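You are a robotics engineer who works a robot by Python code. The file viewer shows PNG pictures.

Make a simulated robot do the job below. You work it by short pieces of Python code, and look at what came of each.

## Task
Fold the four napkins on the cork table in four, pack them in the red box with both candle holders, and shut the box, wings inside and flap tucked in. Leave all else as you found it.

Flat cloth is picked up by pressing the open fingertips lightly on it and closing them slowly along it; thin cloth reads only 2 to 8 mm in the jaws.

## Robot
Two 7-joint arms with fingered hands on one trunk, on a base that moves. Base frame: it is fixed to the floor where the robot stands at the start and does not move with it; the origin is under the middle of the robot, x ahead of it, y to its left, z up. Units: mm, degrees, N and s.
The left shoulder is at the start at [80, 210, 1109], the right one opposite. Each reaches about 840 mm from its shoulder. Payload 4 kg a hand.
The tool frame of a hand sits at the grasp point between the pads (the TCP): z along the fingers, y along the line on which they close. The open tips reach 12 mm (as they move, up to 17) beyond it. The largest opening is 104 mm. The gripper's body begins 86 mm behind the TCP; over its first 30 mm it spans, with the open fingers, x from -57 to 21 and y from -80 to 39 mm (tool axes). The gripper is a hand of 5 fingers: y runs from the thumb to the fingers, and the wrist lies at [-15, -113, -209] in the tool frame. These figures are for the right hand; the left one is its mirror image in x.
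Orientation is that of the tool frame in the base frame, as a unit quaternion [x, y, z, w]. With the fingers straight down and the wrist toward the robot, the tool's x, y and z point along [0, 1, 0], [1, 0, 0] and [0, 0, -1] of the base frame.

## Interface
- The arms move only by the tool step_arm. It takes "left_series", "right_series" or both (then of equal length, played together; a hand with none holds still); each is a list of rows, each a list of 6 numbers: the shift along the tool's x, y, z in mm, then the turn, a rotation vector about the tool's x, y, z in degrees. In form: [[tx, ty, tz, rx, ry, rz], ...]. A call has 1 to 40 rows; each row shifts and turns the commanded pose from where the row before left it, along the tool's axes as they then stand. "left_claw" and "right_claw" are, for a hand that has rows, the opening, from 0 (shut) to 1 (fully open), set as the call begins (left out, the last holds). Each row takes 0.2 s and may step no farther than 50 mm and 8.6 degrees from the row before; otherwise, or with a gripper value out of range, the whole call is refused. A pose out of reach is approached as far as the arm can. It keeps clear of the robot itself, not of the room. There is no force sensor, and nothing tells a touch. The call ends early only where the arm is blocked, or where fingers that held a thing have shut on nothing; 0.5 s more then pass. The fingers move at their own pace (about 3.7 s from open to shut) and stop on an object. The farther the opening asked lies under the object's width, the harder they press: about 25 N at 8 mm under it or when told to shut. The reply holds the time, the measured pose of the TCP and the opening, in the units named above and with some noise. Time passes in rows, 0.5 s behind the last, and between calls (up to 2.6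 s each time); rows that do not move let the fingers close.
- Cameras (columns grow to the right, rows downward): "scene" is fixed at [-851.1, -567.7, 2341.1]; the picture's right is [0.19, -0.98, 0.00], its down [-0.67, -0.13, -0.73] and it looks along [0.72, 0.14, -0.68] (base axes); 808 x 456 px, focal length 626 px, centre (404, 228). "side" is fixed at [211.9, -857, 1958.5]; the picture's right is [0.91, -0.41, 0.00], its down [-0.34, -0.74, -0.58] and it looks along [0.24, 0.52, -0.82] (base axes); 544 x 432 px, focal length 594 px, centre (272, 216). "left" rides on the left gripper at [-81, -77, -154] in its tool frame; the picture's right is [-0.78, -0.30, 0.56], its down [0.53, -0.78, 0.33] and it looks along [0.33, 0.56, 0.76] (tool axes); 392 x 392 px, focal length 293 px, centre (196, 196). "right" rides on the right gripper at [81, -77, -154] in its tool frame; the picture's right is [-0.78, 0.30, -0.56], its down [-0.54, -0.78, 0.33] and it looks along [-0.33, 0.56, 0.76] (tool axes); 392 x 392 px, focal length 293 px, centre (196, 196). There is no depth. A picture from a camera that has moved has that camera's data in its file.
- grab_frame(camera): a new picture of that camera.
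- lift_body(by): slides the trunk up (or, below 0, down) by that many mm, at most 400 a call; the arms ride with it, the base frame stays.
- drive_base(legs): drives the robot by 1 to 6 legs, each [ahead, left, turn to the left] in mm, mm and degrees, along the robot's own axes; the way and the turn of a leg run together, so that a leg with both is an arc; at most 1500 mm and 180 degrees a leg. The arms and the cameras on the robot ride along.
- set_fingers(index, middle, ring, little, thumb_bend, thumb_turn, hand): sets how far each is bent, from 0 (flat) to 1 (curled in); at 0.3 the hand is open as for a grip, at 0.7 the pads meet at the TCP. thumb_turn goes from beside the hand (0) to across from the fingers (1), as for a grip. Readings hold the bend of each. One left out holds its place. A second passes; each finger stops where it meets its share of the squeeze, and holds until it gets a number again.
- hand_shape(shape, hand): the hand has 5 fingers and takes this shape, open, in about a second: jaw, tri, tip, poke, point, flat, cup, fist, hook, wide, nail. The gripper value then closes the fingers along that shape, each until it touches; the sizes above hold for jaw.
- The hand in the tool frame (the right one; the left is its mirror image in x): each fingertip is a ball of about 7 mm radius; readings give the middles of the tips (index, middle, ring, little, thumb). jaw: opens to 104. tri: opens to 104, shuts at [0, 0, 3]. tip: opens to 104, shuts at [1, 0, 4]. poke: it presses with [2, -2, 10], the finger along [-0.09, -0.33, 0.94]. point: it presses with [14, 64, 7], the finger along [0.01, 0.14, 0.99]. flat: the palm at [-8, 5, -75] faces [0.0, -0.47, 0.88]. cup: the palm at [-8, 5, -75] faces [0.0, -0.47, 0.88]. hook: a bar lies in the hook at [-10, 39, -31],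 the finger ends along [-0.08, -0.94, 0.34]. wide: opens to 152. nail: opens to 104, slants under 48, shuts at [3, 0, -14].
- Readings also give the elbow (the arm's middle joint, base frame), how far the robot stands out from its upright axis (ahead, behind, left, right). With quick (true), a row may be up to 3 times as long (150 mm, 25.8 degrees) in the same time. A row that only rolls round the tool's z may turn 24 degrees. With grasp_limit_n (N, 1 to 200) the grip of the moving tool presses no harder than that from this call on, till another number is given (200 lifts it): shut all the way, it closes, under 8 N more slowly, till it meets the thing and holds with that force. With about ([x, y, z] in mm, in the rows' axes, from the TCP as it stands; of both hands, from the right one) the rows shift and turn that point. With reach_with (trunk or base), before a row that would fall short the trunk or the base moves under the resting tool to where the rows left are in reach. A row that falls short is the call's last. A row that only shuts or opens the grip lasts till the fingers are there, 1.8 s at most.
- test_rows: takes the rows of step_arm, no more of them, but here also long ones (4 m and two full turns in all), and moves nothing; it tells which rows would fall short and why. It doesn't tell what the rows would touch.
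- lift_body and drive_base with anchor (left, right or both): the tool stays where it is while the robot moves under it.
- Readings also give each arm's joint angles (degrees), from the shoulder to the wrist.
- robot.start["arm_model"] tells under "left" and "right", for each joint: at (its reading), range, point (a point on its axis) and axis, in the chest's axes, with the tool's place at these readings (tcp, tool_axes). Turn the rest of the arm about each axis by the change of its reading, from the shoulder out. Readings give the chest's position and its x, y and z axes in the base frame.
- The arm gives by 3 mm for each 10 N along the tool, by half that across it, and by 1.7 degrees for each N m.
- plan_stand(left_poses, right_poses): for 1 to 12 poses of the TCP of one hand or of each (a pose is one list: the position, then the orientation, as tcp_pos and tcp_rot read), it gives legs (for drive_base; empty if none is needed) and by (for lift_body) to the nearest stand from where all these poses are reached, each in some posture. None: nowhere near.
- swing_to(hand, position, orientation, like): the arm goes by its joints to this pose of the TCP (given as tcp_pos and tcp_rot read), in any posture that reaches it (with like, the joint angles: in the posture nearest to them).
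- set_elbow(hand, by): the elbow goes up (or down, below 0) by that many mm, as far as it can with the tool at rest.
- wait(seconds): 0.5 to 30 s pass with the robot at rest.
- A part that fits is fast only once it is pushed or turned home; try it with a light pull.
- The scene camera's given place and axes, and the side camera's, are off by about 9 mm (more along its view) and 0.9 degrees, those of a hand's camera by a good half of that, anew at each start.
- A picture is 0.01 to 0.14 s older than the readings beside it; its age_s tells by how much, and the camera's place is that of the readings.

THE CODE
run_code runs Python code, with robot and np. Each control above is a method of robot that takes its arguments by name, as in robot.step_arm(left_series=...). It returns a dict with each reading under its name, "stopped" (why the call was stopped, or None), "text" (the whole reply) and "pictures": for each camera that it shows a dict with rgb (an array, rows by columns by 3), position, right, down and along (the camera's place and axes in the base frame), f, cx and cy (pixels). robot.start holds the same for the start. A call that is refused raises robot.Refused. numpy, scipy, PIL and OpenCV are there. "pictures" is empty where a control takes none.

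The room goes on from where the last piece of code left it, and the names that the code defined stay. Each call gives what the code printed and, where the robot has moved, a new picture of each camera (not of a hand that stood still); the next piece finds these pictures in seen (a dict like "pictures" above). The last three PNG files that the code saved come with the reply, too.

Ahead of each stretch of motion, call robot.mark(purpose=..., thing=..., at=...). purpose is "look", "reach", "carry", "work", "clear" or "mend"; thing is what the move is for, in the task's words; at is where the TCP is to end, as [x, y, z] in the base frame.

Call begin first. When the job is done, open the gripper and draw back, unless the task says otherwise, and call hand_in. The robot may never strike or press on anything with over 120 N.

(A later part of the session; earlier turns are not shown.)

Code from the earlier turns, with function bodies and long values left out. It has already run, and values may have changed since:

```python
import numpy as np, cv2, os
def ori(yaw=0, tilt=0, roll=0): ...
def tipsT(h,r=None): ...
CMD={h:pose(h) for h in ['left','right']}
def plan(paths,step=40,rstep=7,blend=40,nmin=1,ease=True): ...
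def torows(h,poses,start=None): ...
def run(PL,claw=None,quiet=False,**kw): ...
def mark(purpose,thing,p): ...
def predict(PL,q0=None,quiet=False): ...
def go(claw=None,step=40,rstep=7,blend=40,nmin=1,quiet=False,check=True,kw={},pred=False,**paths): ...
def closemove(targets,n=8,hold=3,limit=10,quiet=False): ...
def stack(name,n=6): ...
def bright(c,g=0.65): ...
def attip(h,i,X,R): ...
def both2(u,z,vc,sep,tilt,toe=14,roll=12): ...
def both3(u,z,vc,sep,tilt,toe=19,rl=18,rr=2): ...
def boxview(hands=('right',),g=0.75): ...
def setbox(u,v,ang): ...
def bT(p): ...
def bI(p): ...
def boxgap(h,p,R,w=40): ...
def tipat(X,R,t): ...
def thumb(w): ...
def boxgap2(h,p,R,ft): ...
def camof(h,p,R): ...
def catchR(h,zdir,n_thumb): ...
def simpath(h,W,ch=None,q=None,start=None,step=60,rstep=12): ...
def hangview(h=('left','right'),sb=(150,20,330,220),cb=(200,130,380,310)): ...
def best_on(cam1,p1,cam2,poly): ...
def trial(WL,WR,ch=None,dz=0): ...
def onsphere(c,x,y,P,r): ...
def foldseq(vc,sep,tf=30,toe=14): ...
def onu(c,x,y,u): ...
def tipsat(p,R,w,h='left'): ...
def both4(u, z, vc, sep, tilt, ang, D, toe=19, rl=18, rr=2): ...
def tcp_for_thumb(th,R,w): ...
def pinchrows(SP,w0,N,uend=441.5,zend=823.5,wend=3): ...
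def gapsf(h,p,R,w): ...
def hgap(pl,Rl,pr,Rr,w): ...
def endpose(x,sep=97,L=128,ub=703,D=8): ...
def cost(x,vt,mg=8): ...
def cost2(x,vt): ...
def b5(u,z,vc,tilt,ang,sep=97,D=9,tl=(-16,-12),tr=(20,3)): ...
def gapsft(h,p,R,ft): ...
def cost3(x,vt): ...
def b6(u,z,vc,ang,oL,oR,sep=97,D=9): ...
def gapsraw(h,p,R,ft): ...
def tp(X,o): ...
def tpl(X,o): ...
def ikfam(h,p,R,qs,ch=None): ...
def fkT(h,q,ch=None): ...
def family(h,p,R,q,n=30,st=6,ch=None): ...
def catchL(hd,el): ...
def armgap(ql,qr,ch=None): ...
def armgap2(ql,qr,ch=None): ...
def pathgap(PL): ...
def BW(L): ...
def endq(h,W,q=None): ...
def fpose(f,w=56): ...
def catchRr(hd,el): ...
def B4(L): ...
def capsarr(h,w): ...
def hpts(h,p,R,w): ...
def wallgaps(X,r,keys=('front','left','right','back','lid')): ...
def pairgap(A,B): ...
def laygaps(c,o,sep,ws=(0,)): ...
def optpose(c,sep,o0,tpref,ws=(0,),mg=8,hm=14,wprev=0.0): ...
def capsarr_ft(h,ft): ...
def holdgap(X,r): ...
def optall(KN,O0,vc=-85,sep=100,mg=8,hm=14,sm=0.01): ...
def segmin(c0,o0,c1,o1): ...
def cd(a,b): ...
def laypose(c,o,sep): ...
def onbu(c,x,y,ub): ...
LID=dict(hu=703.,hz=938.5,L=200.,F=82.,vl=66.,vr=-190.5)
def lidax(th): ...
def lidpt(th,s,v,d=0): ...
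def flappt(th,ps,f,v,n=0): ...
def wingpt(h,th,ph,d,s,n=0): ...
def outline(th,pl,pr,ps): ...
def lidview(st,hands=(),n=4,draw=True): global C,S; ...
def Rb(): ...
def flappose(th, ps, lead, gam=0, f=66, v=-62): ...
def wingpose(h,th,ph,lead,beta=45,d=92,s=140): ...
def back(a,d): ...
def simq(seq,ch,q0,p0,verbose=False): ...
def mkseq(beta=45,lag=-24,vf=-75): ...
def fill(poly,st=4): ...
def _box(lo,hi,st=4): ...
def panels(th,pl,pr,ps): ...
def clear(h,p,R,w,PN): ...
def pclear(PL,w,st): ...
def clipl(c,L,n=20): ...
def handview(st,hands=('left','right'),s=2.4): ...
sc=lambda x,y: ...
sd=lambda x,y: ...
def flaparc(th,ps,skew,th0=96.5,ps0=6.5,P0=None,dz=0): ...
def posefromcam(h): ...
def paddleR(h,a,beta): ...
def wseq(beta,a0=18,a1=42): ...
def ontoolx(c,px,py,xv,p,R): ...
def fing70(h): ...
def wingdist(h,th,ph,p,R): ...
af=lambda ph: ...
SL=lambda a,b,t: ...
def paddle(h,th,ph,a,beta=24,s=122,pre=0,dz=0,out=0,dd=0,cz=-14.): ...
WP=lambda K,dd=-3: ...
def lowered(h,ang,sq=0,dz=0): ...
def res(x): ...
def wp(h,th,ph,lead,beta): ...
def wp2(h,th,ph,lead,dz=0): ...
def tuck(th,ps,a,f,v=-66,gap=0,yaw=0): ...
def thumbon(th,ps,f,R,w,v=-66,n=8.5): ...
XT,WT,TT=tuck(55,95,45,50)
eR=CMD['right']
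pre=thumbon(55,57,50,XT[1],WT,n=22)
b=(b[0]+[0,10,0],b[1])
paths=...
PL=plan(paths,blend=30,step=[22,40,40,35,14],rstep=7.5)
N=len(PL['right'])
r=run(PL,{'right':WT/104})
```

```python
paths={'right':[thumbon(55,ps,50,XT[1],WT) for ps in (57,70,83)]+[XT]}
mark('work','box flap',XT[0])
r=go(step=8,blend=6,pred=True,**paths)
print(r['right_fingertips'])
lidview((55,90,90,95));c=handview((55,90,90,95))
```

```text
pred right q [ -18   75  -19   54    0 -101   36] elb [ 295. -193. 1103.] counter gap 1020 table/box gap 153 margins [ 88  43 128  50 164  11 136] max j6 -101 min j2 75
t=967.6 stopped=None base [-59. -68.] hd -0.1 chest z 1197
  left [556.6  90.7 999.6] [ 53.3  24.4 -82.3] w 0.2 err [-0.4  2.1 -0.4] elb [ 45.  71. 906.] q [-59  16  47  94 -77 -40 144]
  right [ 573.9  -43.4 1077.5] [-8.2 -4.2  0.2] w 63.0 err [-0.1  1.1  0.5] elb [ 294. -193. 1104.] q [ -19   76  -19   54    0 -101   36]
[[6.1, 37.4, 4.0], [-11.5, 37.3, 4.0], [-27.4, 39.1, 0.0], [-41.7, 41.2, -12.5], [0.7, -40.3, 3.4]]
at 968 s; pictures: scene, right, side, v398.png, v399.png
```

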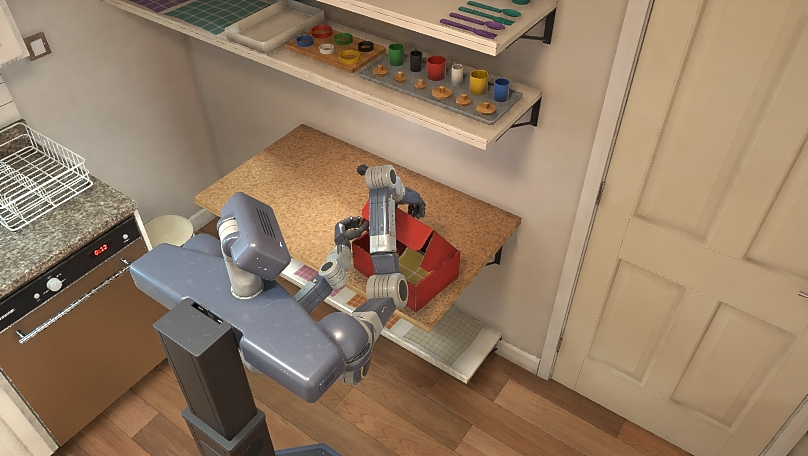

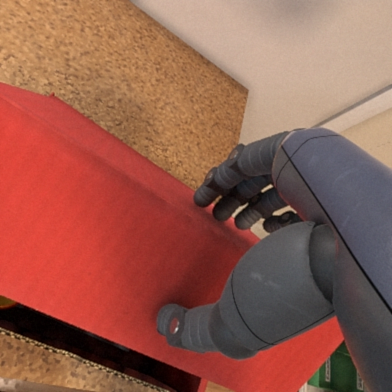

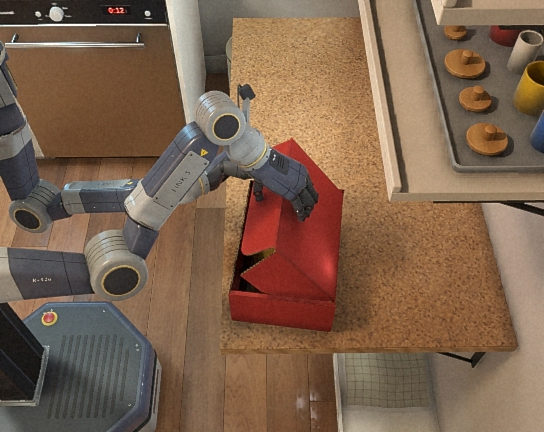

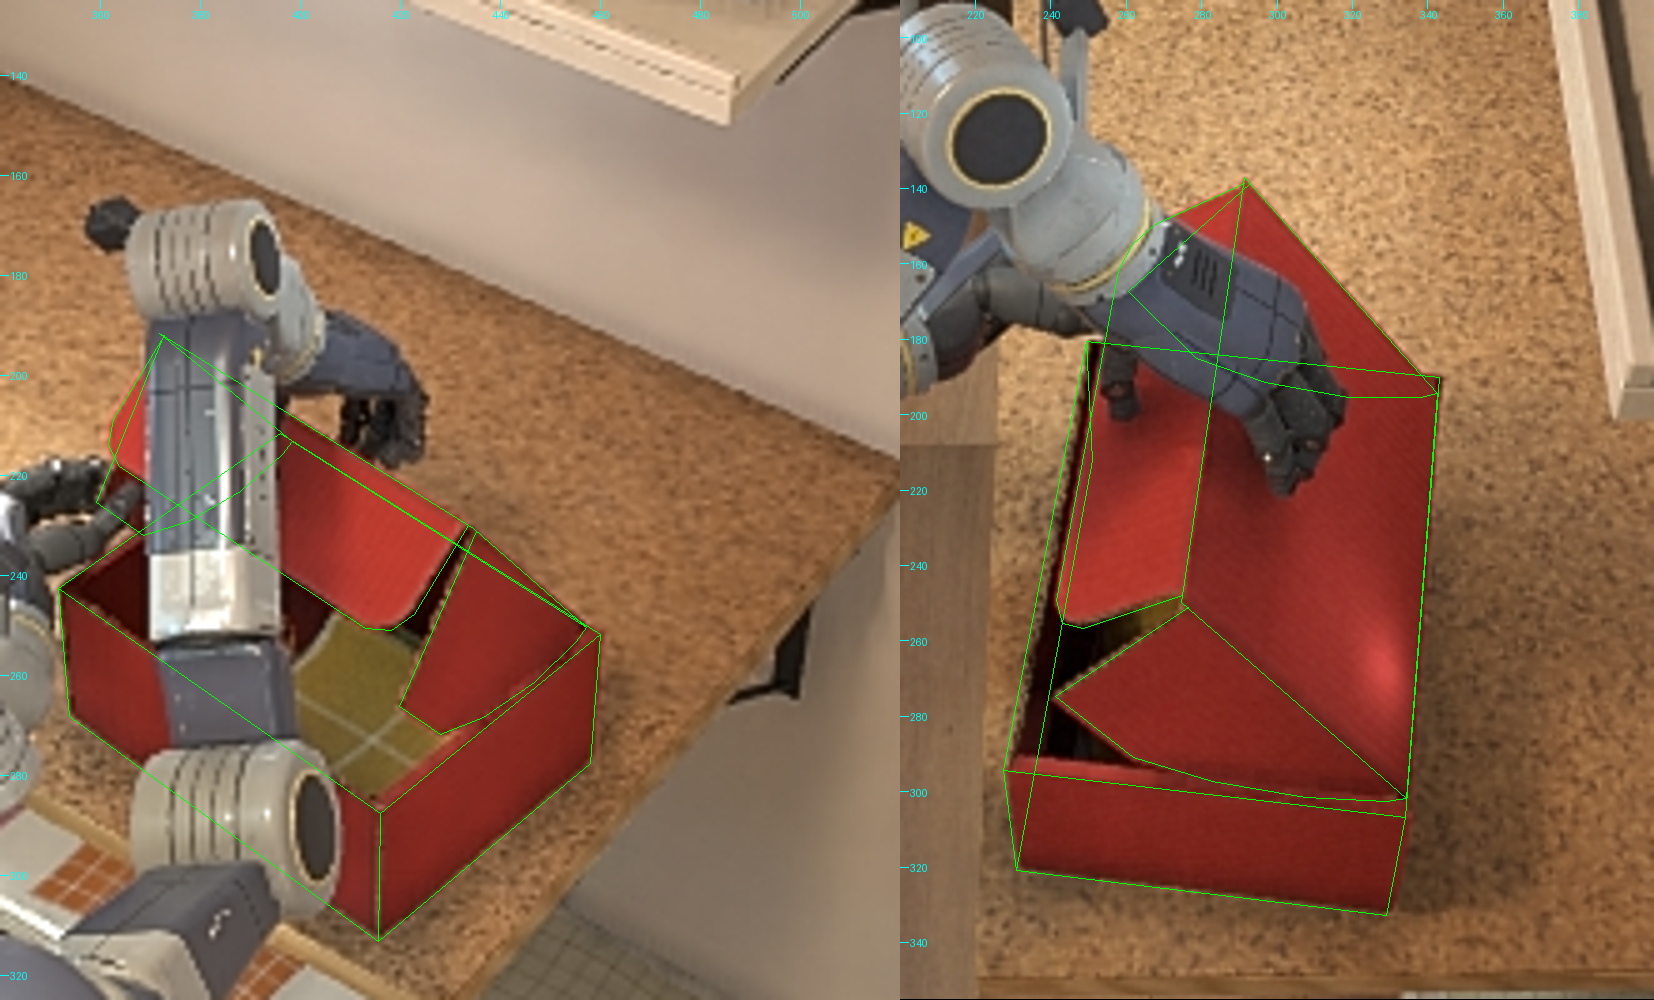

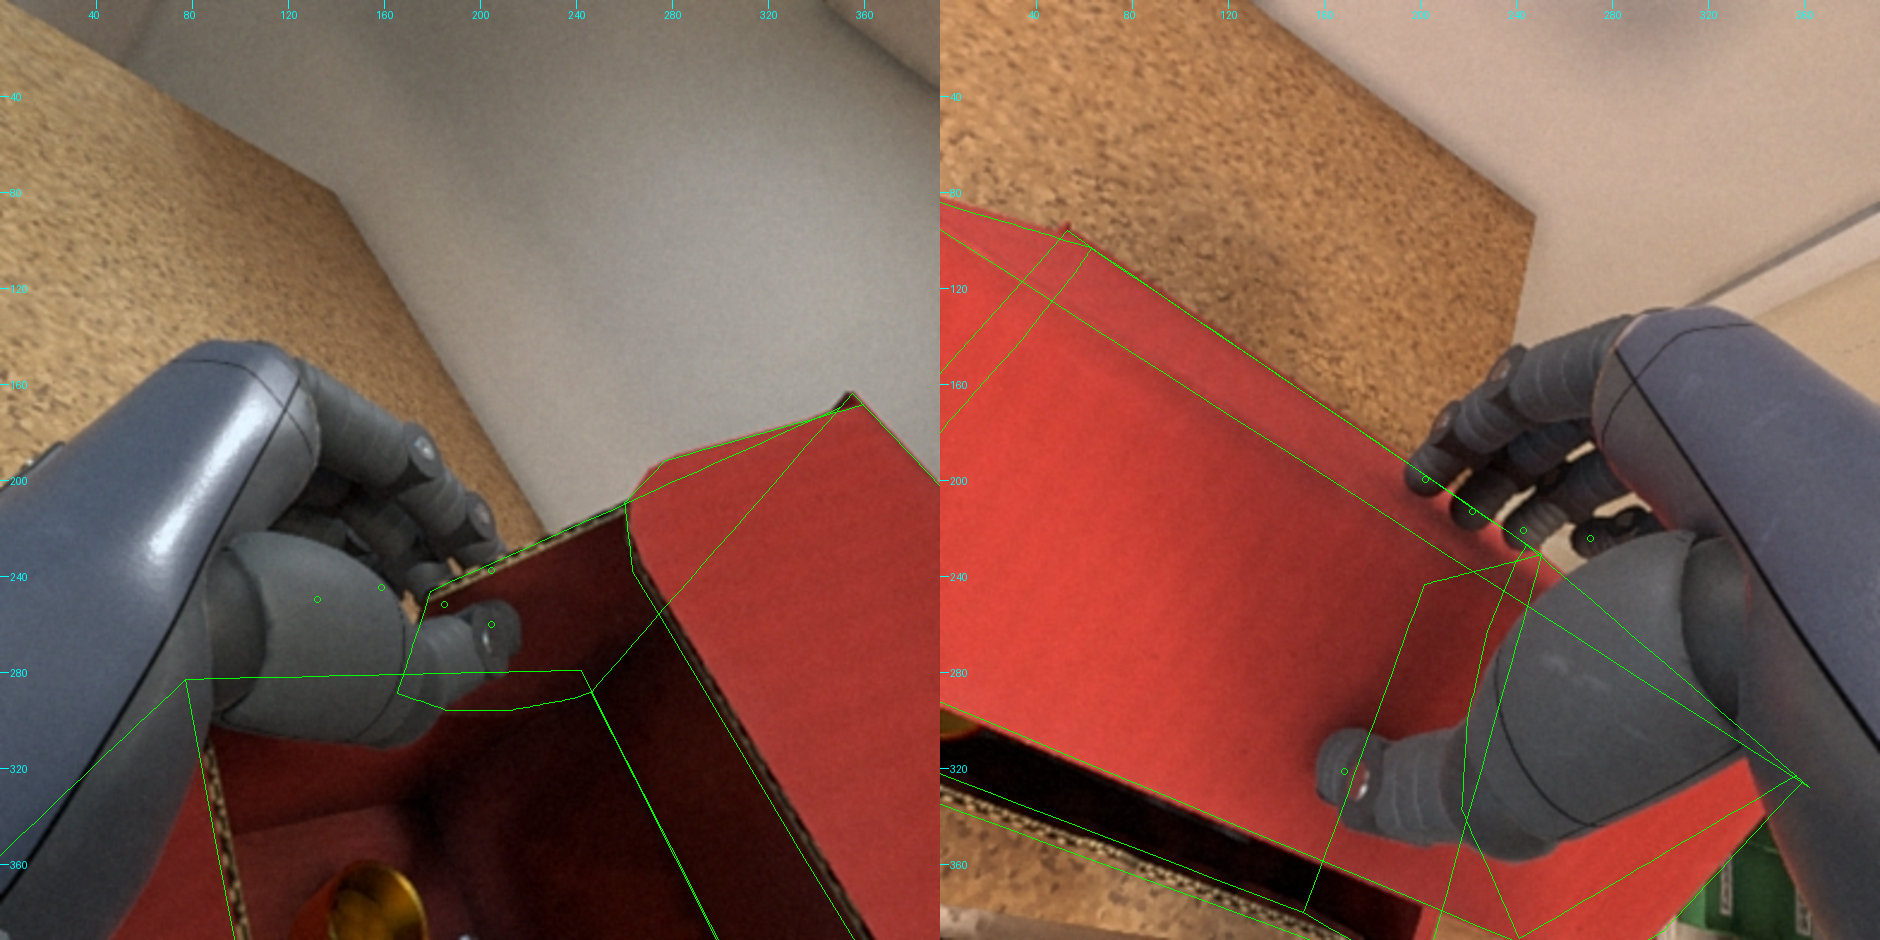

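```python
eL=CMD['left'];Rl=Rb()*paddleR('left',32,28)[0]
paths={'left':[back(eL,55),((462,165,1045),Rl)]}
PL=plan(paths,blend=25,step=[20,36],rstep=7);PL['left']=[eL]*3+PL['left'];N=len(PL['left'])
pclear({'left':PL['left'][3:]},dict(left=30),(55,90,90,94));predict(PL);pathgap({'left':PL['left'],'right':[CMD['right']]*N})
print(robot.test_rows(left_series=torows('left',PL['left']))['text'][:60])
mark('clear','box wings',paths['left'][-1][0])
r=run(PL,{'left':44/104})
print(r['right_fingertips'])
lidview((55,90,90,95));c=handview((55,90,90,95))
```

```text
left {'lid': (80, 0), 'flap': (39, 1), 'wL': (10, 0), 'wR': (208, 0), 'box': (18, 0), 'shelf': (341, 0), 'table': (129, 0)} 10
 pred left q [-38  19  59 126  12 -73  46] elb [ 82.  74. 910.] counter gap 664 table/box gap 296 margins [41 66 87 21 87 42 29] max j6 -40 min j2 0
[118, 118, 118, 119, 122, 126, 135, 147, 161, 166, 169, 173, 175] worst pair (9, 3)
every row is in reach
left fingertips at the last pose, as n
t=972.4 stopped=None base [-59. -68.] hd -0.1 chest z 1197
  left [ 462.7  165.7 1044.8] [ 50.2  -0.2 -62.1] w 44.9 err [ 0.7  0.7 -0.2] elb [ 81.  72. 911.] q [-38  19  60 126  12 -73  46]
  right [ 573.8  -43.5 1076.8] [-8.1 -4.2  0.1] w 62.2 err [-0.2  1.  -0.2] elb [ 294. -193. 1103.] q [ -19   75  -19   54   -1 -101   36]
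[[6.1, 37.4, 4.0], [-11.5, 37.3, 4.0], [-27.4, 39.1, 0.0], [-41.7, 41.2, -12.5], [0.0, -39.5, 3.5]]
at 972 s; pictures: scene, left, side, v400.png, v401.png
```

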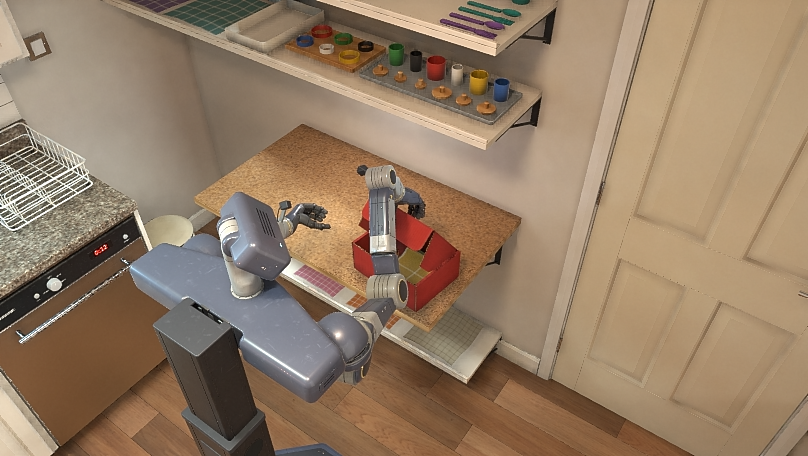

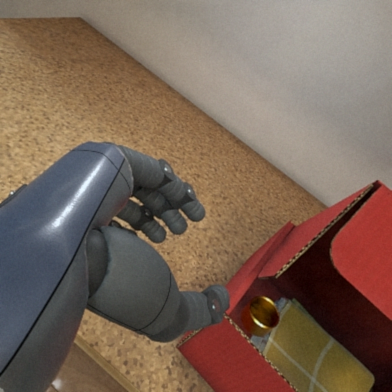

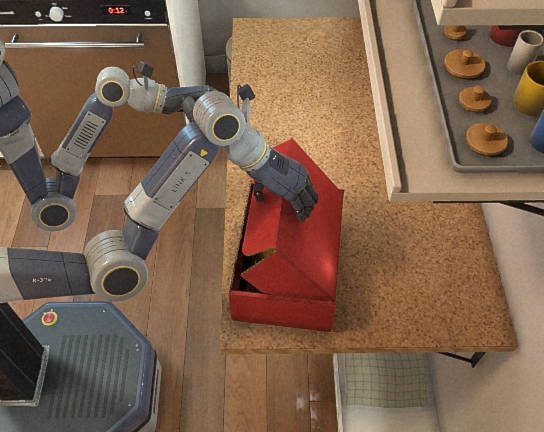

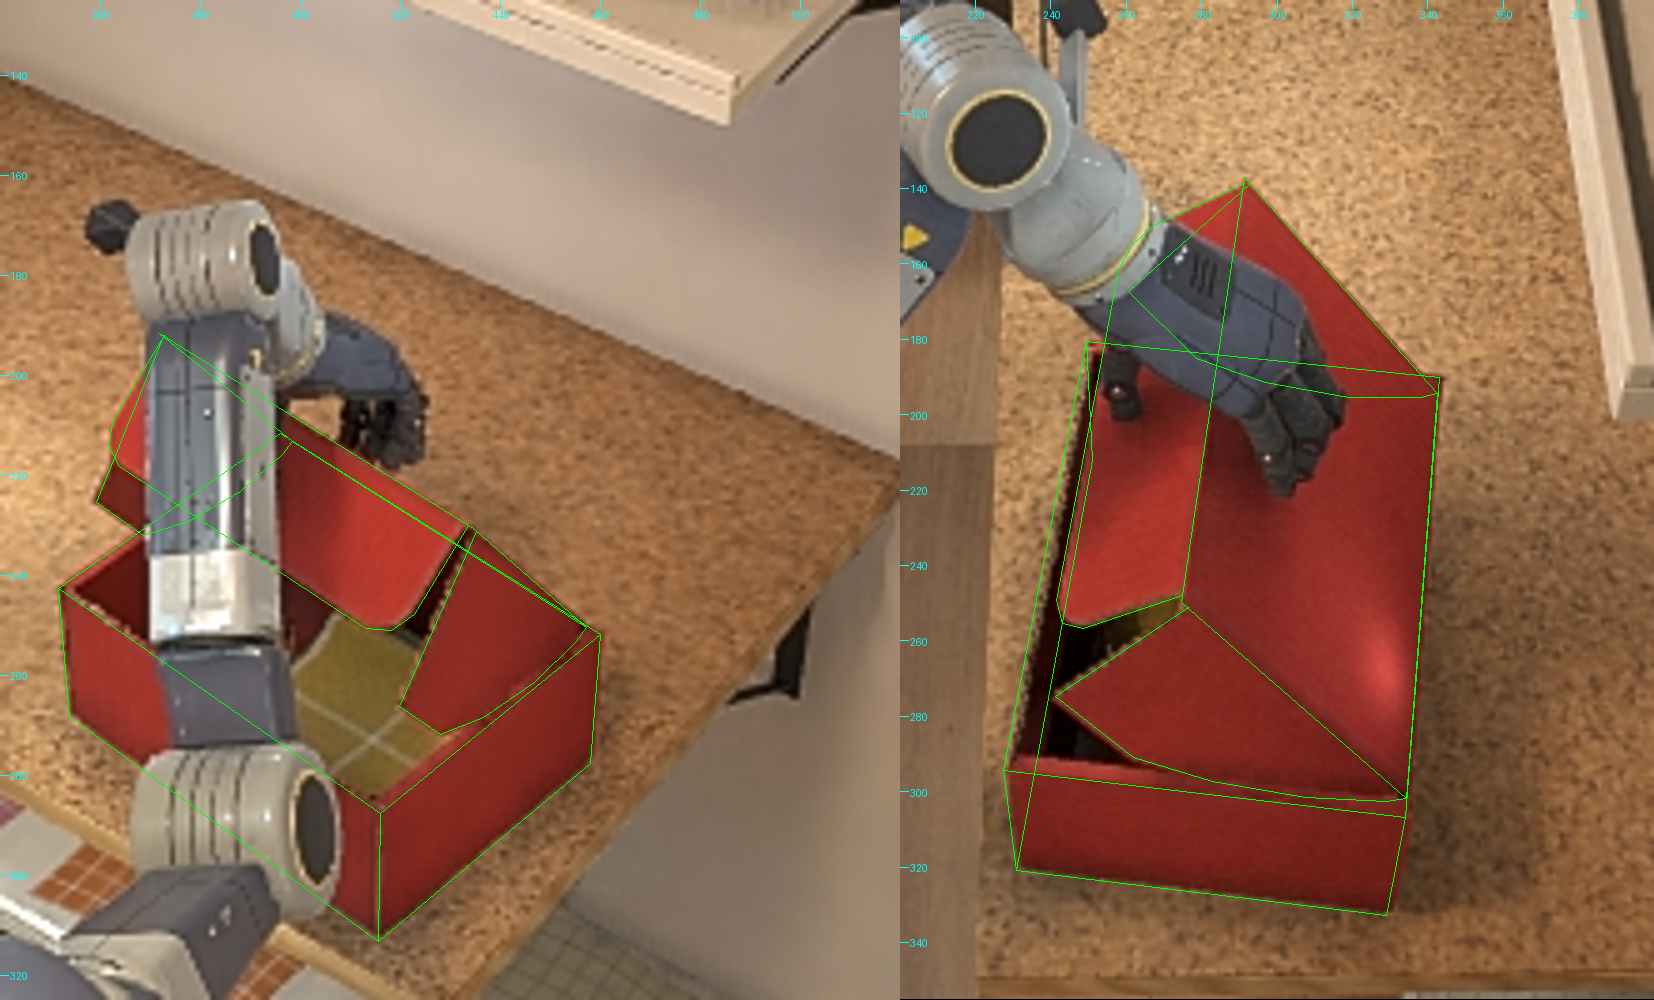

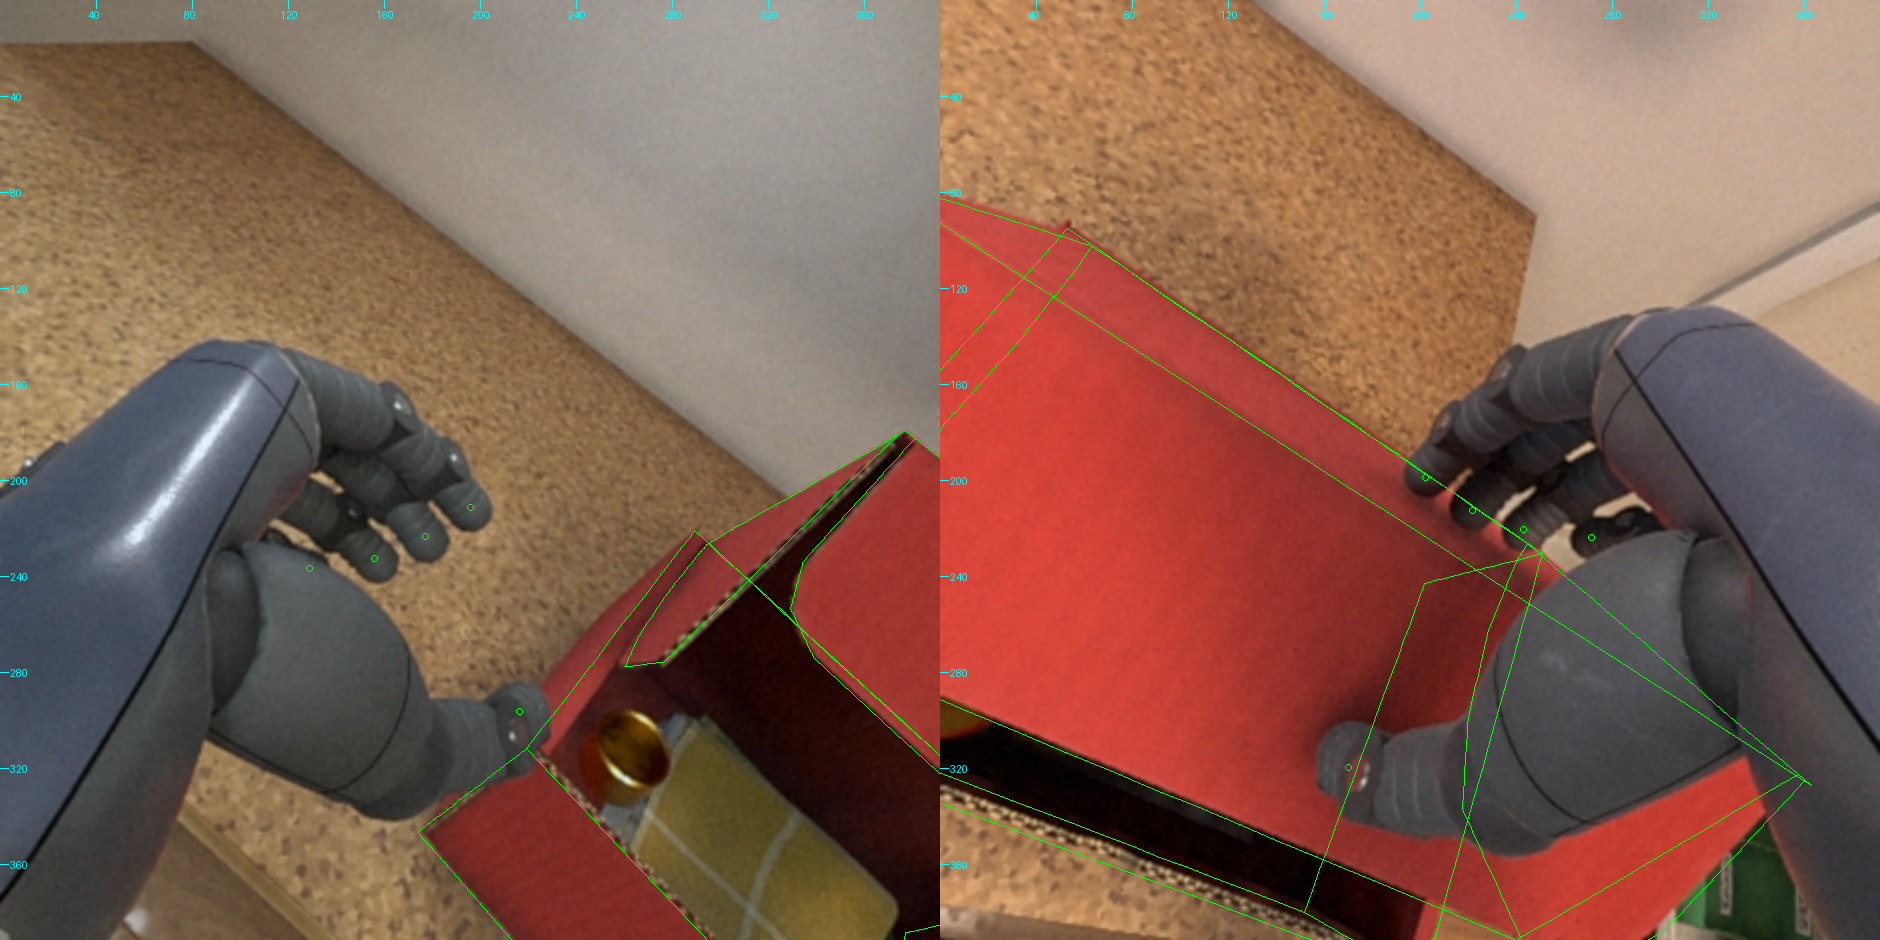

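```python
x,W2,t=tuck(52,110,45,49);print(W2,t)
paths={'right':[tuck(th,110,45,49)[0] for th in (52,44,36,27.5)]}
mark('work','box flap',tuck(18,109,45,49)[0][0])
r=go(claw={'right':W2/104},step=[7,10,10,8],rstep=3.5,blend=6,pred=True,**paths)
print(r['right_fingertips'])
lidview((27.5,90,90,110));c=handview((27.5,90,90,110))
```

```text
52.92085016149491 6.608617288250605
 pred right q [-13  41 -39  89 -31 -83  54] elb [ 205. -247.  962.] counter gap 1020 table/box gap 134 margins [ 89  50 108  54 133  15 118] max j6 -83 min j2 41
t=975.4 stopped=None base [-59. -68.] hd -0.1 chest z 1198
  left [ 462.8  165.8 1044.2] [ 50.2  -0.2 -62.1] w 44.9 err [ 0.8  0.8 -0.8] elb [ 80.  72. 911.] q [-38  19  60 126  12 -73  46]
  right [ 529.7  -37.1 1003.8] [-7.8 30.9 -0.1] w 51.4 err [0.  1.1 0. ] elb [ 208. -249.  964.] q [-13  42 -40  88 -31 -84  55]
[[6.5, 32.1, 4.1], [-11.1, 33.4, 4.1], [-27.1, 29.7, 1.3], [-42.7, 30.2, -12.1], [0.2, -34.7, 2.9]]
at 976 s; pictures: scene, right, side, v402.png, v403.png
```

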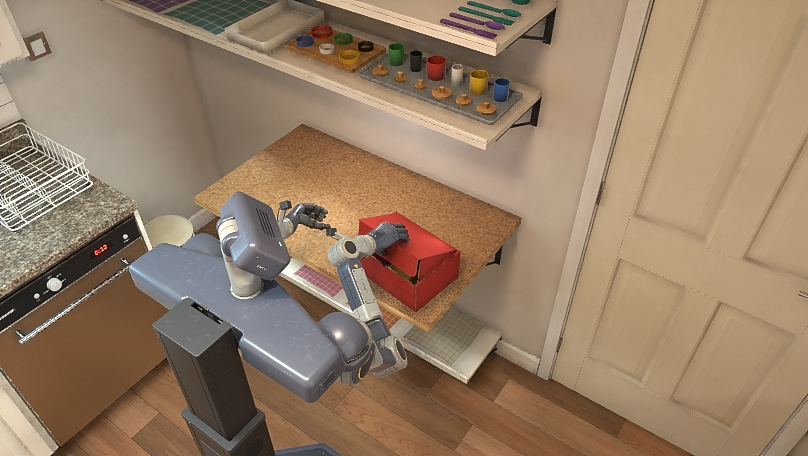

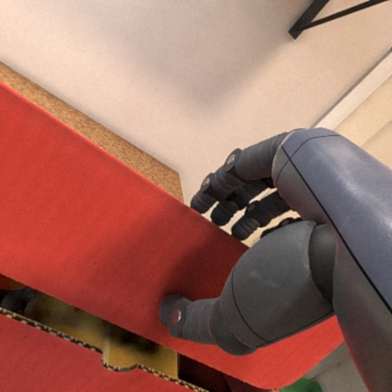

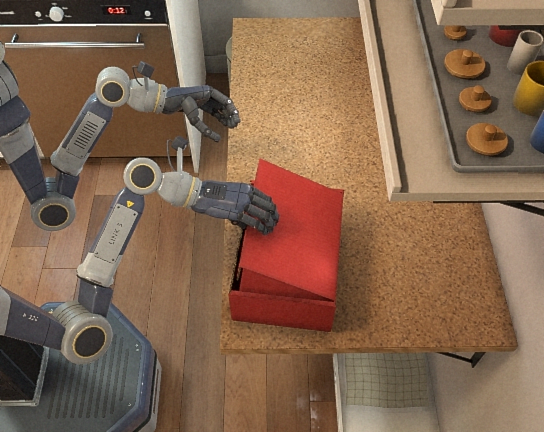

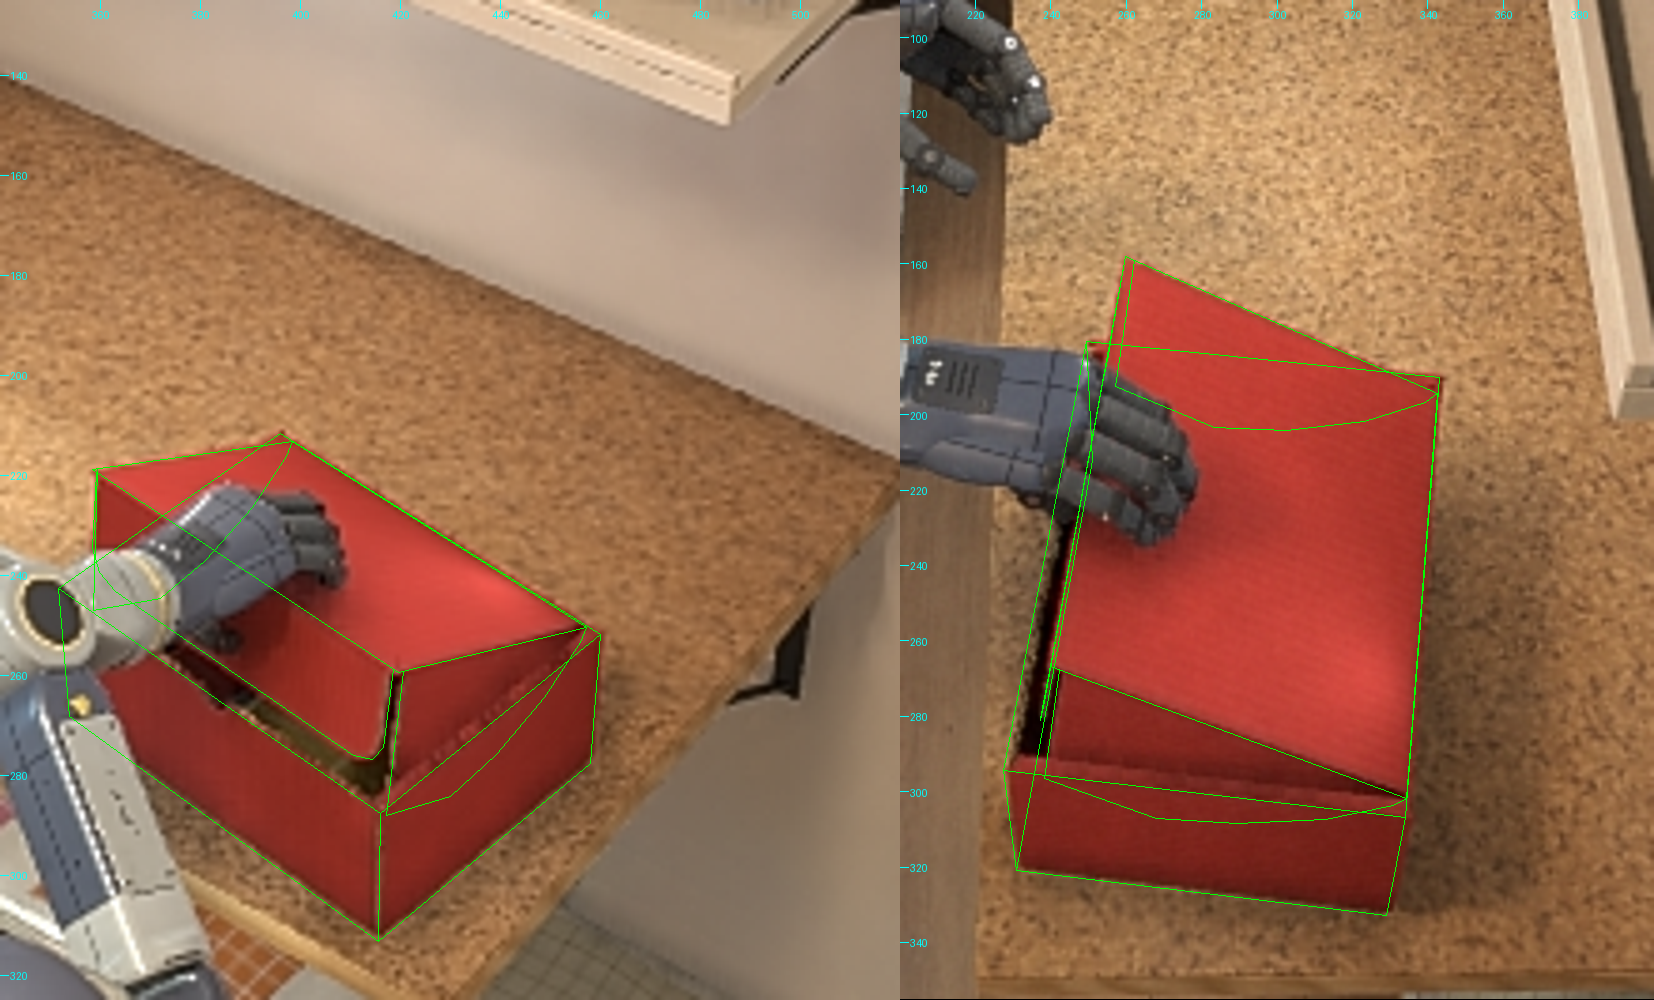

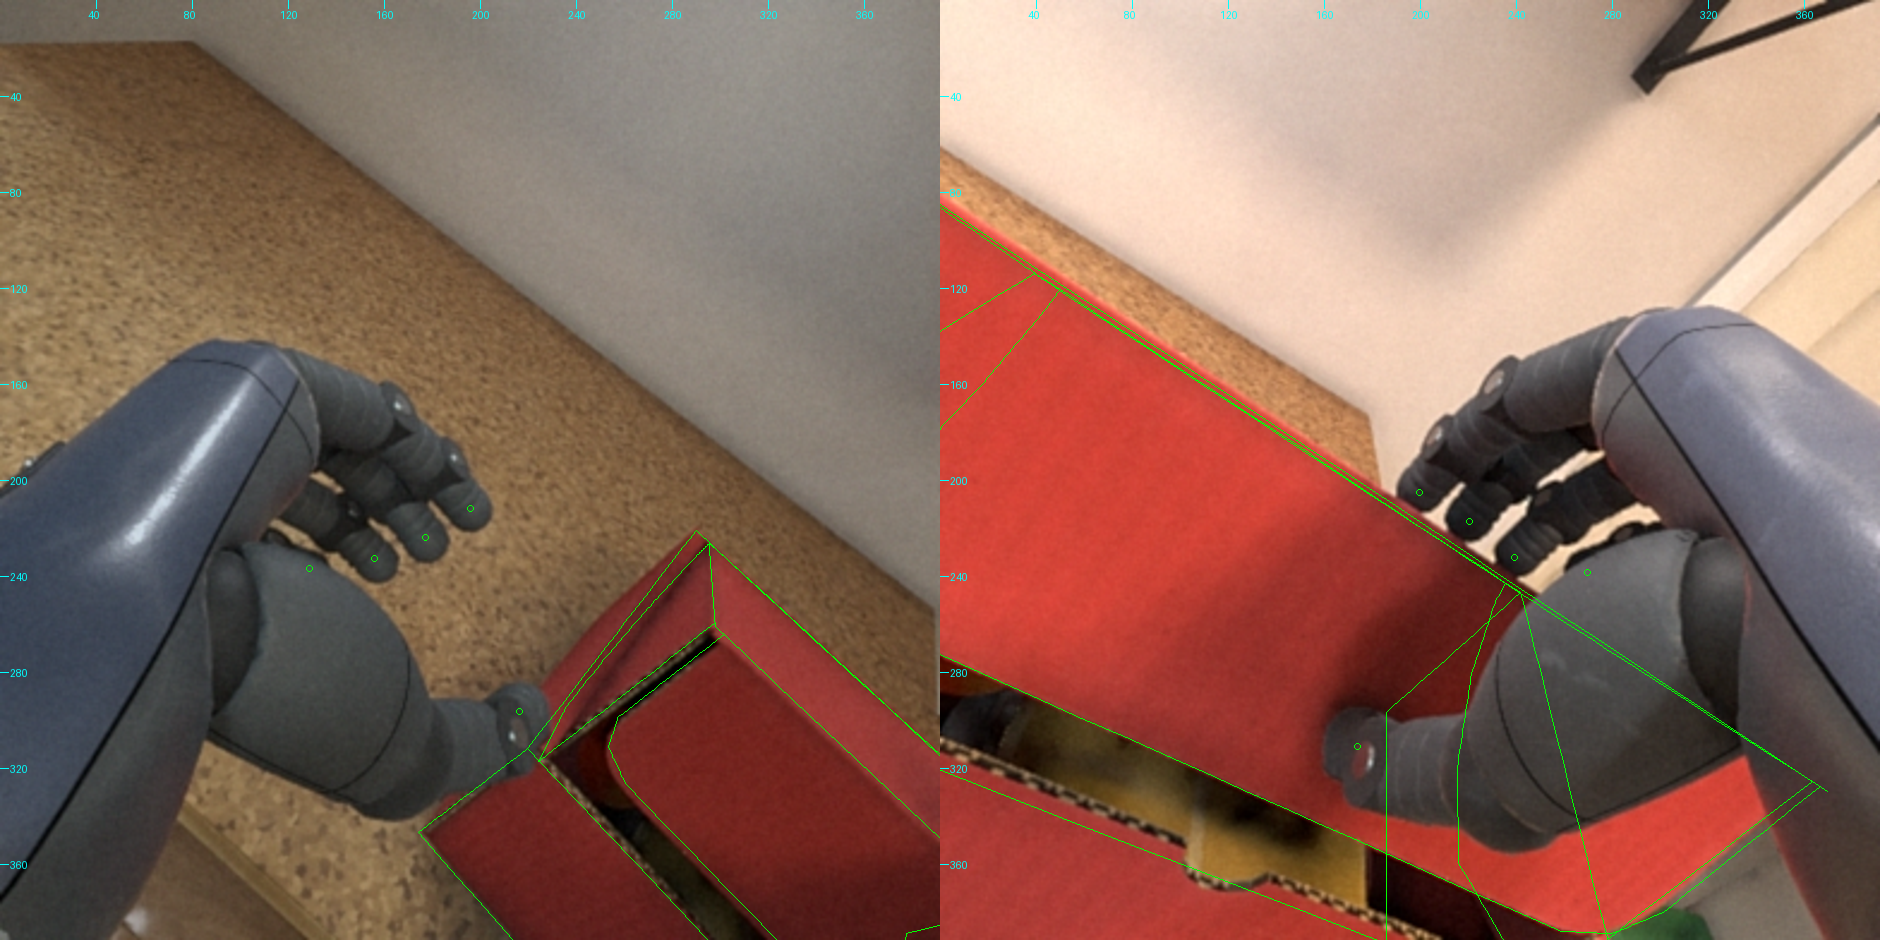

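```python
paths={'right':[tuck(th,110,45,49)[0] for th in (23,19)]}
print({k:round(v) for k,v in clear('right',*paths['right'][-1],52,panels(19,90,90,110)).items()})
r=go(step=6,rstep=3,blend=4,**paths)
print(bI(tipsT('right')).round(1))
lidview((19,90,90,110));c=handview((19,90,90,110))
```

```text
{'lid': -2, 'flap': -3, 'wL': 114, 'wR': 74, 'box': 8, 'shelf': 325, 'table': 126}
t=977.2 stopped=None base [-59. -68.] hd -0.1 chest z 1198
  left [ 462.8  165.8 1044.2] [ 50.2  -0.2 -62.1] w 44.9 err [ 0.8  0.8 -0.8] elb [ 80.  72. 911.] q [-38  19  60 126  12 -73  46]
  right [521.2 -35.7 978.4] [-7.9 39.4 -0.2] w 52.9 err [-0.7  1.4 -0.4] elb [ 177. -263.  941.] q [-11  34 -46  89 -44 -77  63]
[[ 557.6  -59.3  995.8]
 [ 558.5  -75.7  996.5]
 [ 553.9  -91.7  996.3]
 [ 545.8 -107.3 1007.1]
 [ 503.1  -65.1  953.2]]
at 977 s; pictures: scene, right, side, v404.png, v405.png
```

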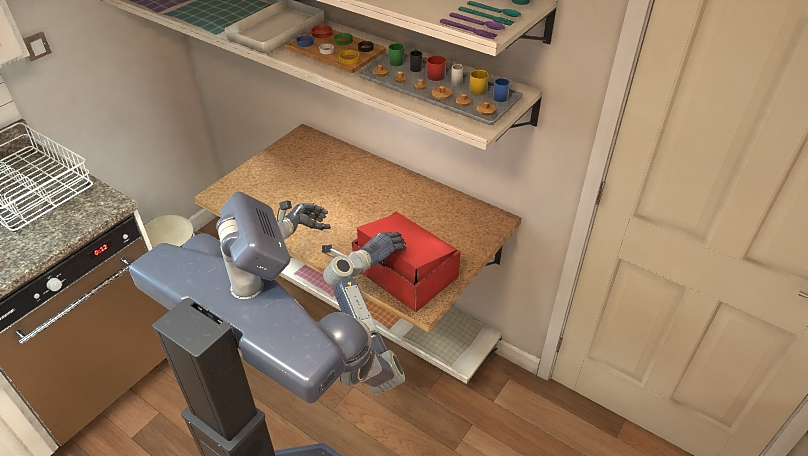

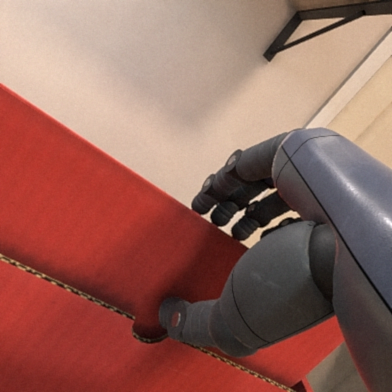

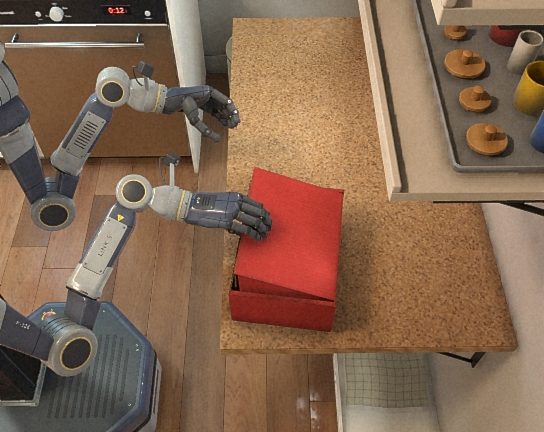

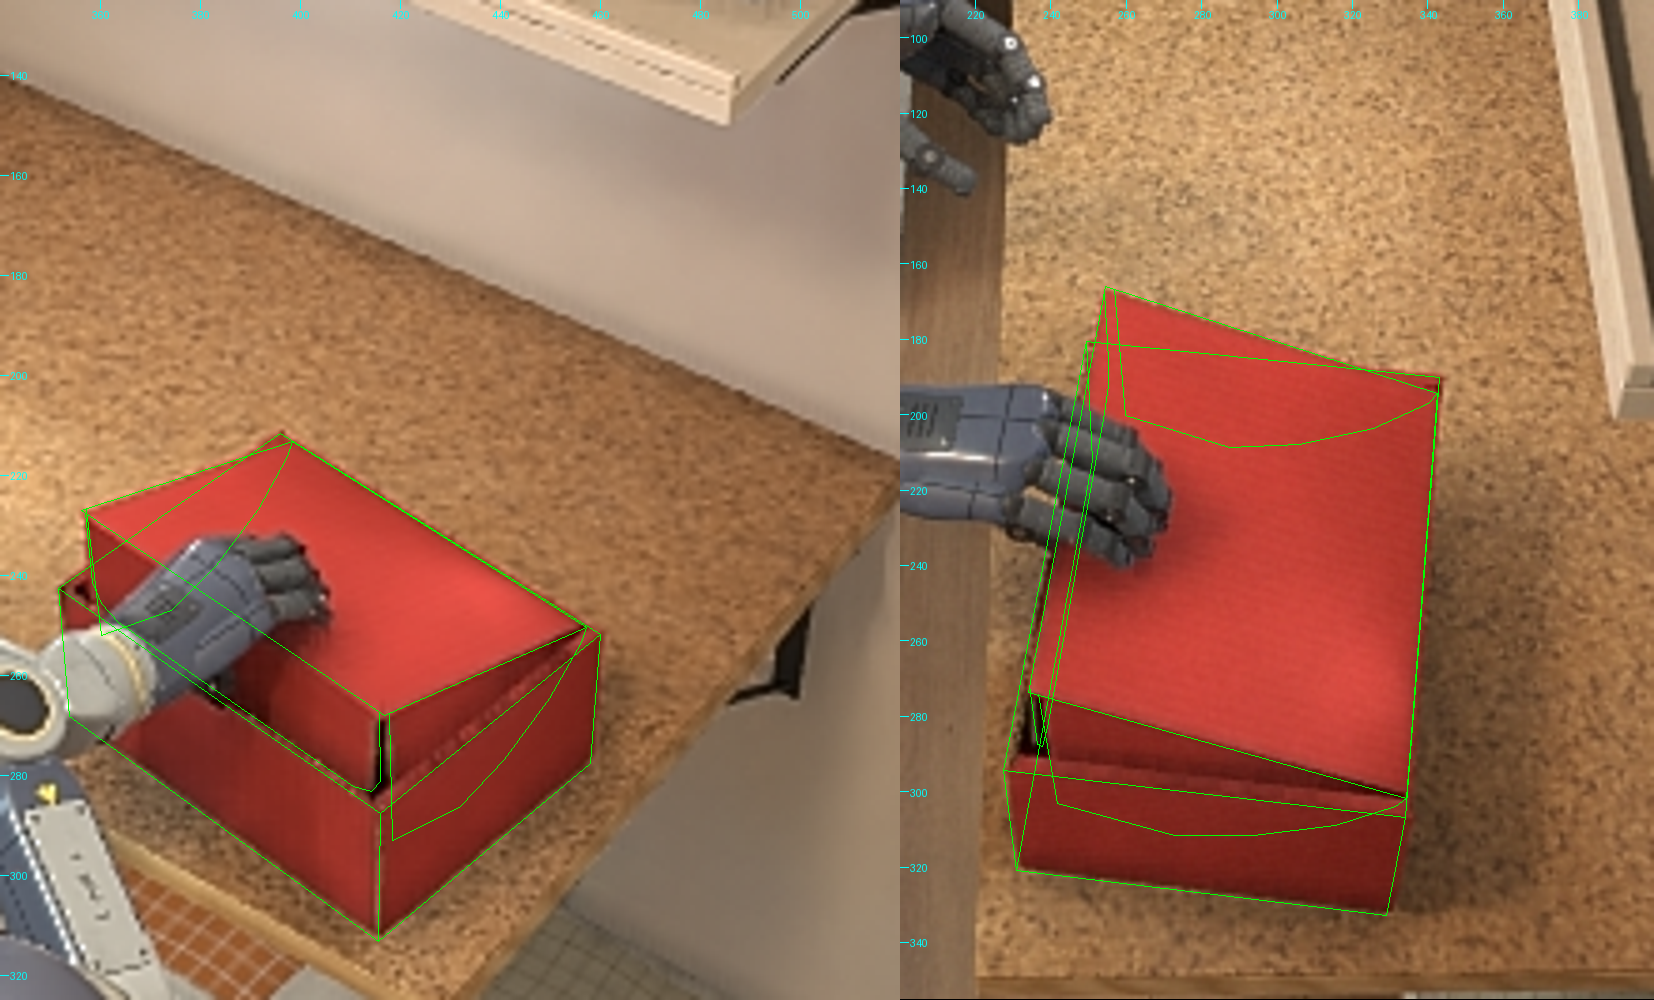

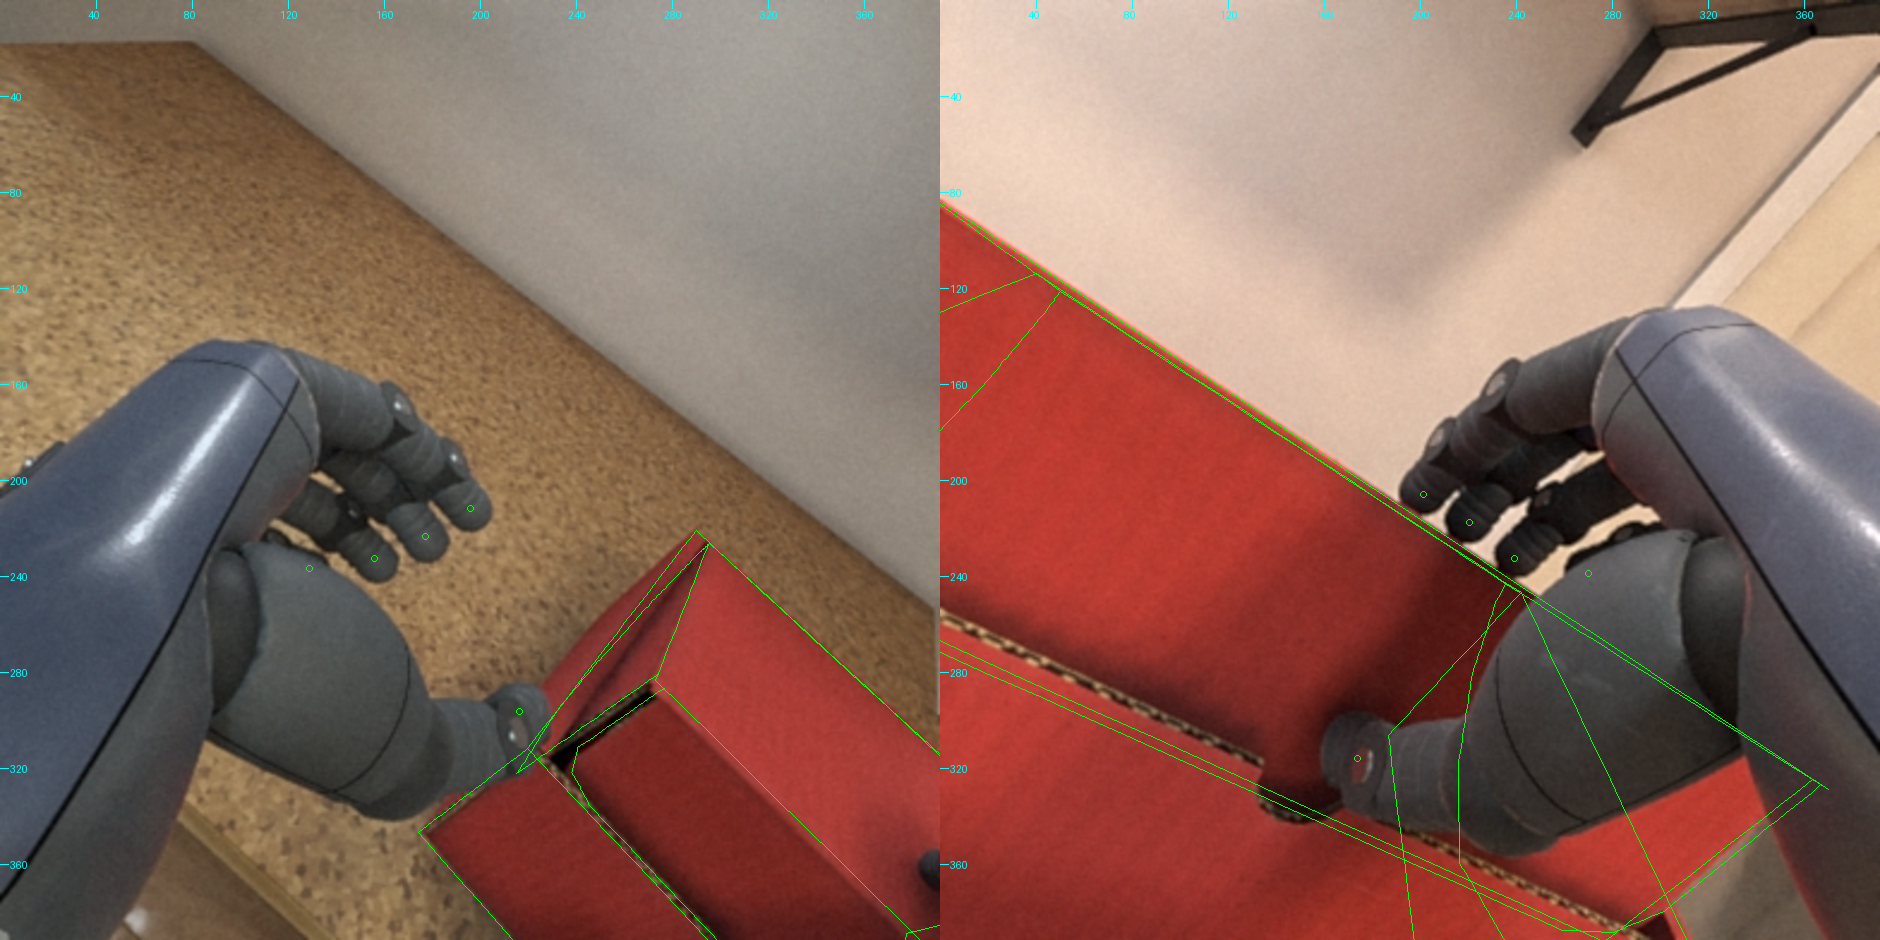

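```python
FT=np.array([-2.3,32.7,4.1])
def press(th,tilt,a,dz=0,v=-68.3):
    R=Rb()*ori(0,tilt,0);return (bT(lidpt(th,LID['L']-a,v,-8.5))+[0,0,dz]-R.apply(FT),R)
print(press(19,39.4,45)[0]-CMD['right'][0])
KP=[(17,30,46),(13,19,47.5),(7,9,49),(1.5,2,50)]
paths={'right':[press(*k) for k in KP]}
for k,x in zip(KP,paths['right']): print(k,{n:round(v) for n,v in clear('right',*x,52,panels(k[0],90,90,92+k[0]*.45)).items() if n in('lid','flap','box')})
mark('work','box lid',press(0,2,50)[0])
r=go(step=6,rstep=4,blend=4,pred=True,**paths)
print(bI(tipsT('right')).round(1))
lidview((1.5,90,90,90));c=handview((1.5,90,90,90))
```

```text
[ 0.45 -0.06  0.66]
(17, 30, 46) {'lid': -1, 'flap': -4, 'box': 12}
(13, 19, 47.5) {'lid': -1, 'flap': 2, 'box': 14}
(7, 9, 49) {'lid': -2, 'flap': 5, 'box': 11}
(1.5, 2, 50) {'lid': -2, 'flap': 6, 'box': 7}
 pred right q [-16  50 -28  77  -7 -96  46] elb [ 232. -226.  990.] counter gap 1037 table/box gap 152 margins [ 91  74 102  58 122  19 110] max j6 -77 min j2 34
t=980.0 stopped=None base [-59. -68.] hd -0.1 chest z 1198
  left [ 463.   165.8 1044.1] [ 50.2  -0.2 -62.1] w 44.9 err [ 1.   0.8 -0.9] elb [ 80.  72. 911.] q [-38  19  60 126  12 -73  46]
  right [512.  -35.5 952.8] [-8.2  1.9 -0.1] w 52.9 err [ 0.5  0.1 -1.1] elb [ 234. -228.  991.] q [-16  50 -29  77  -7 -96  47]
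[[ 554.8  -59.8  949.6]
 [ 554.4  -76.8  950. ]
 [ 555.1  -93.9  952.7]
 [ 556.6 -109.5  966.5]
 [ 487.2  -66.2  948.7]]
at 980 s; pictures: scene, right, side, v406.png, v407.png
```

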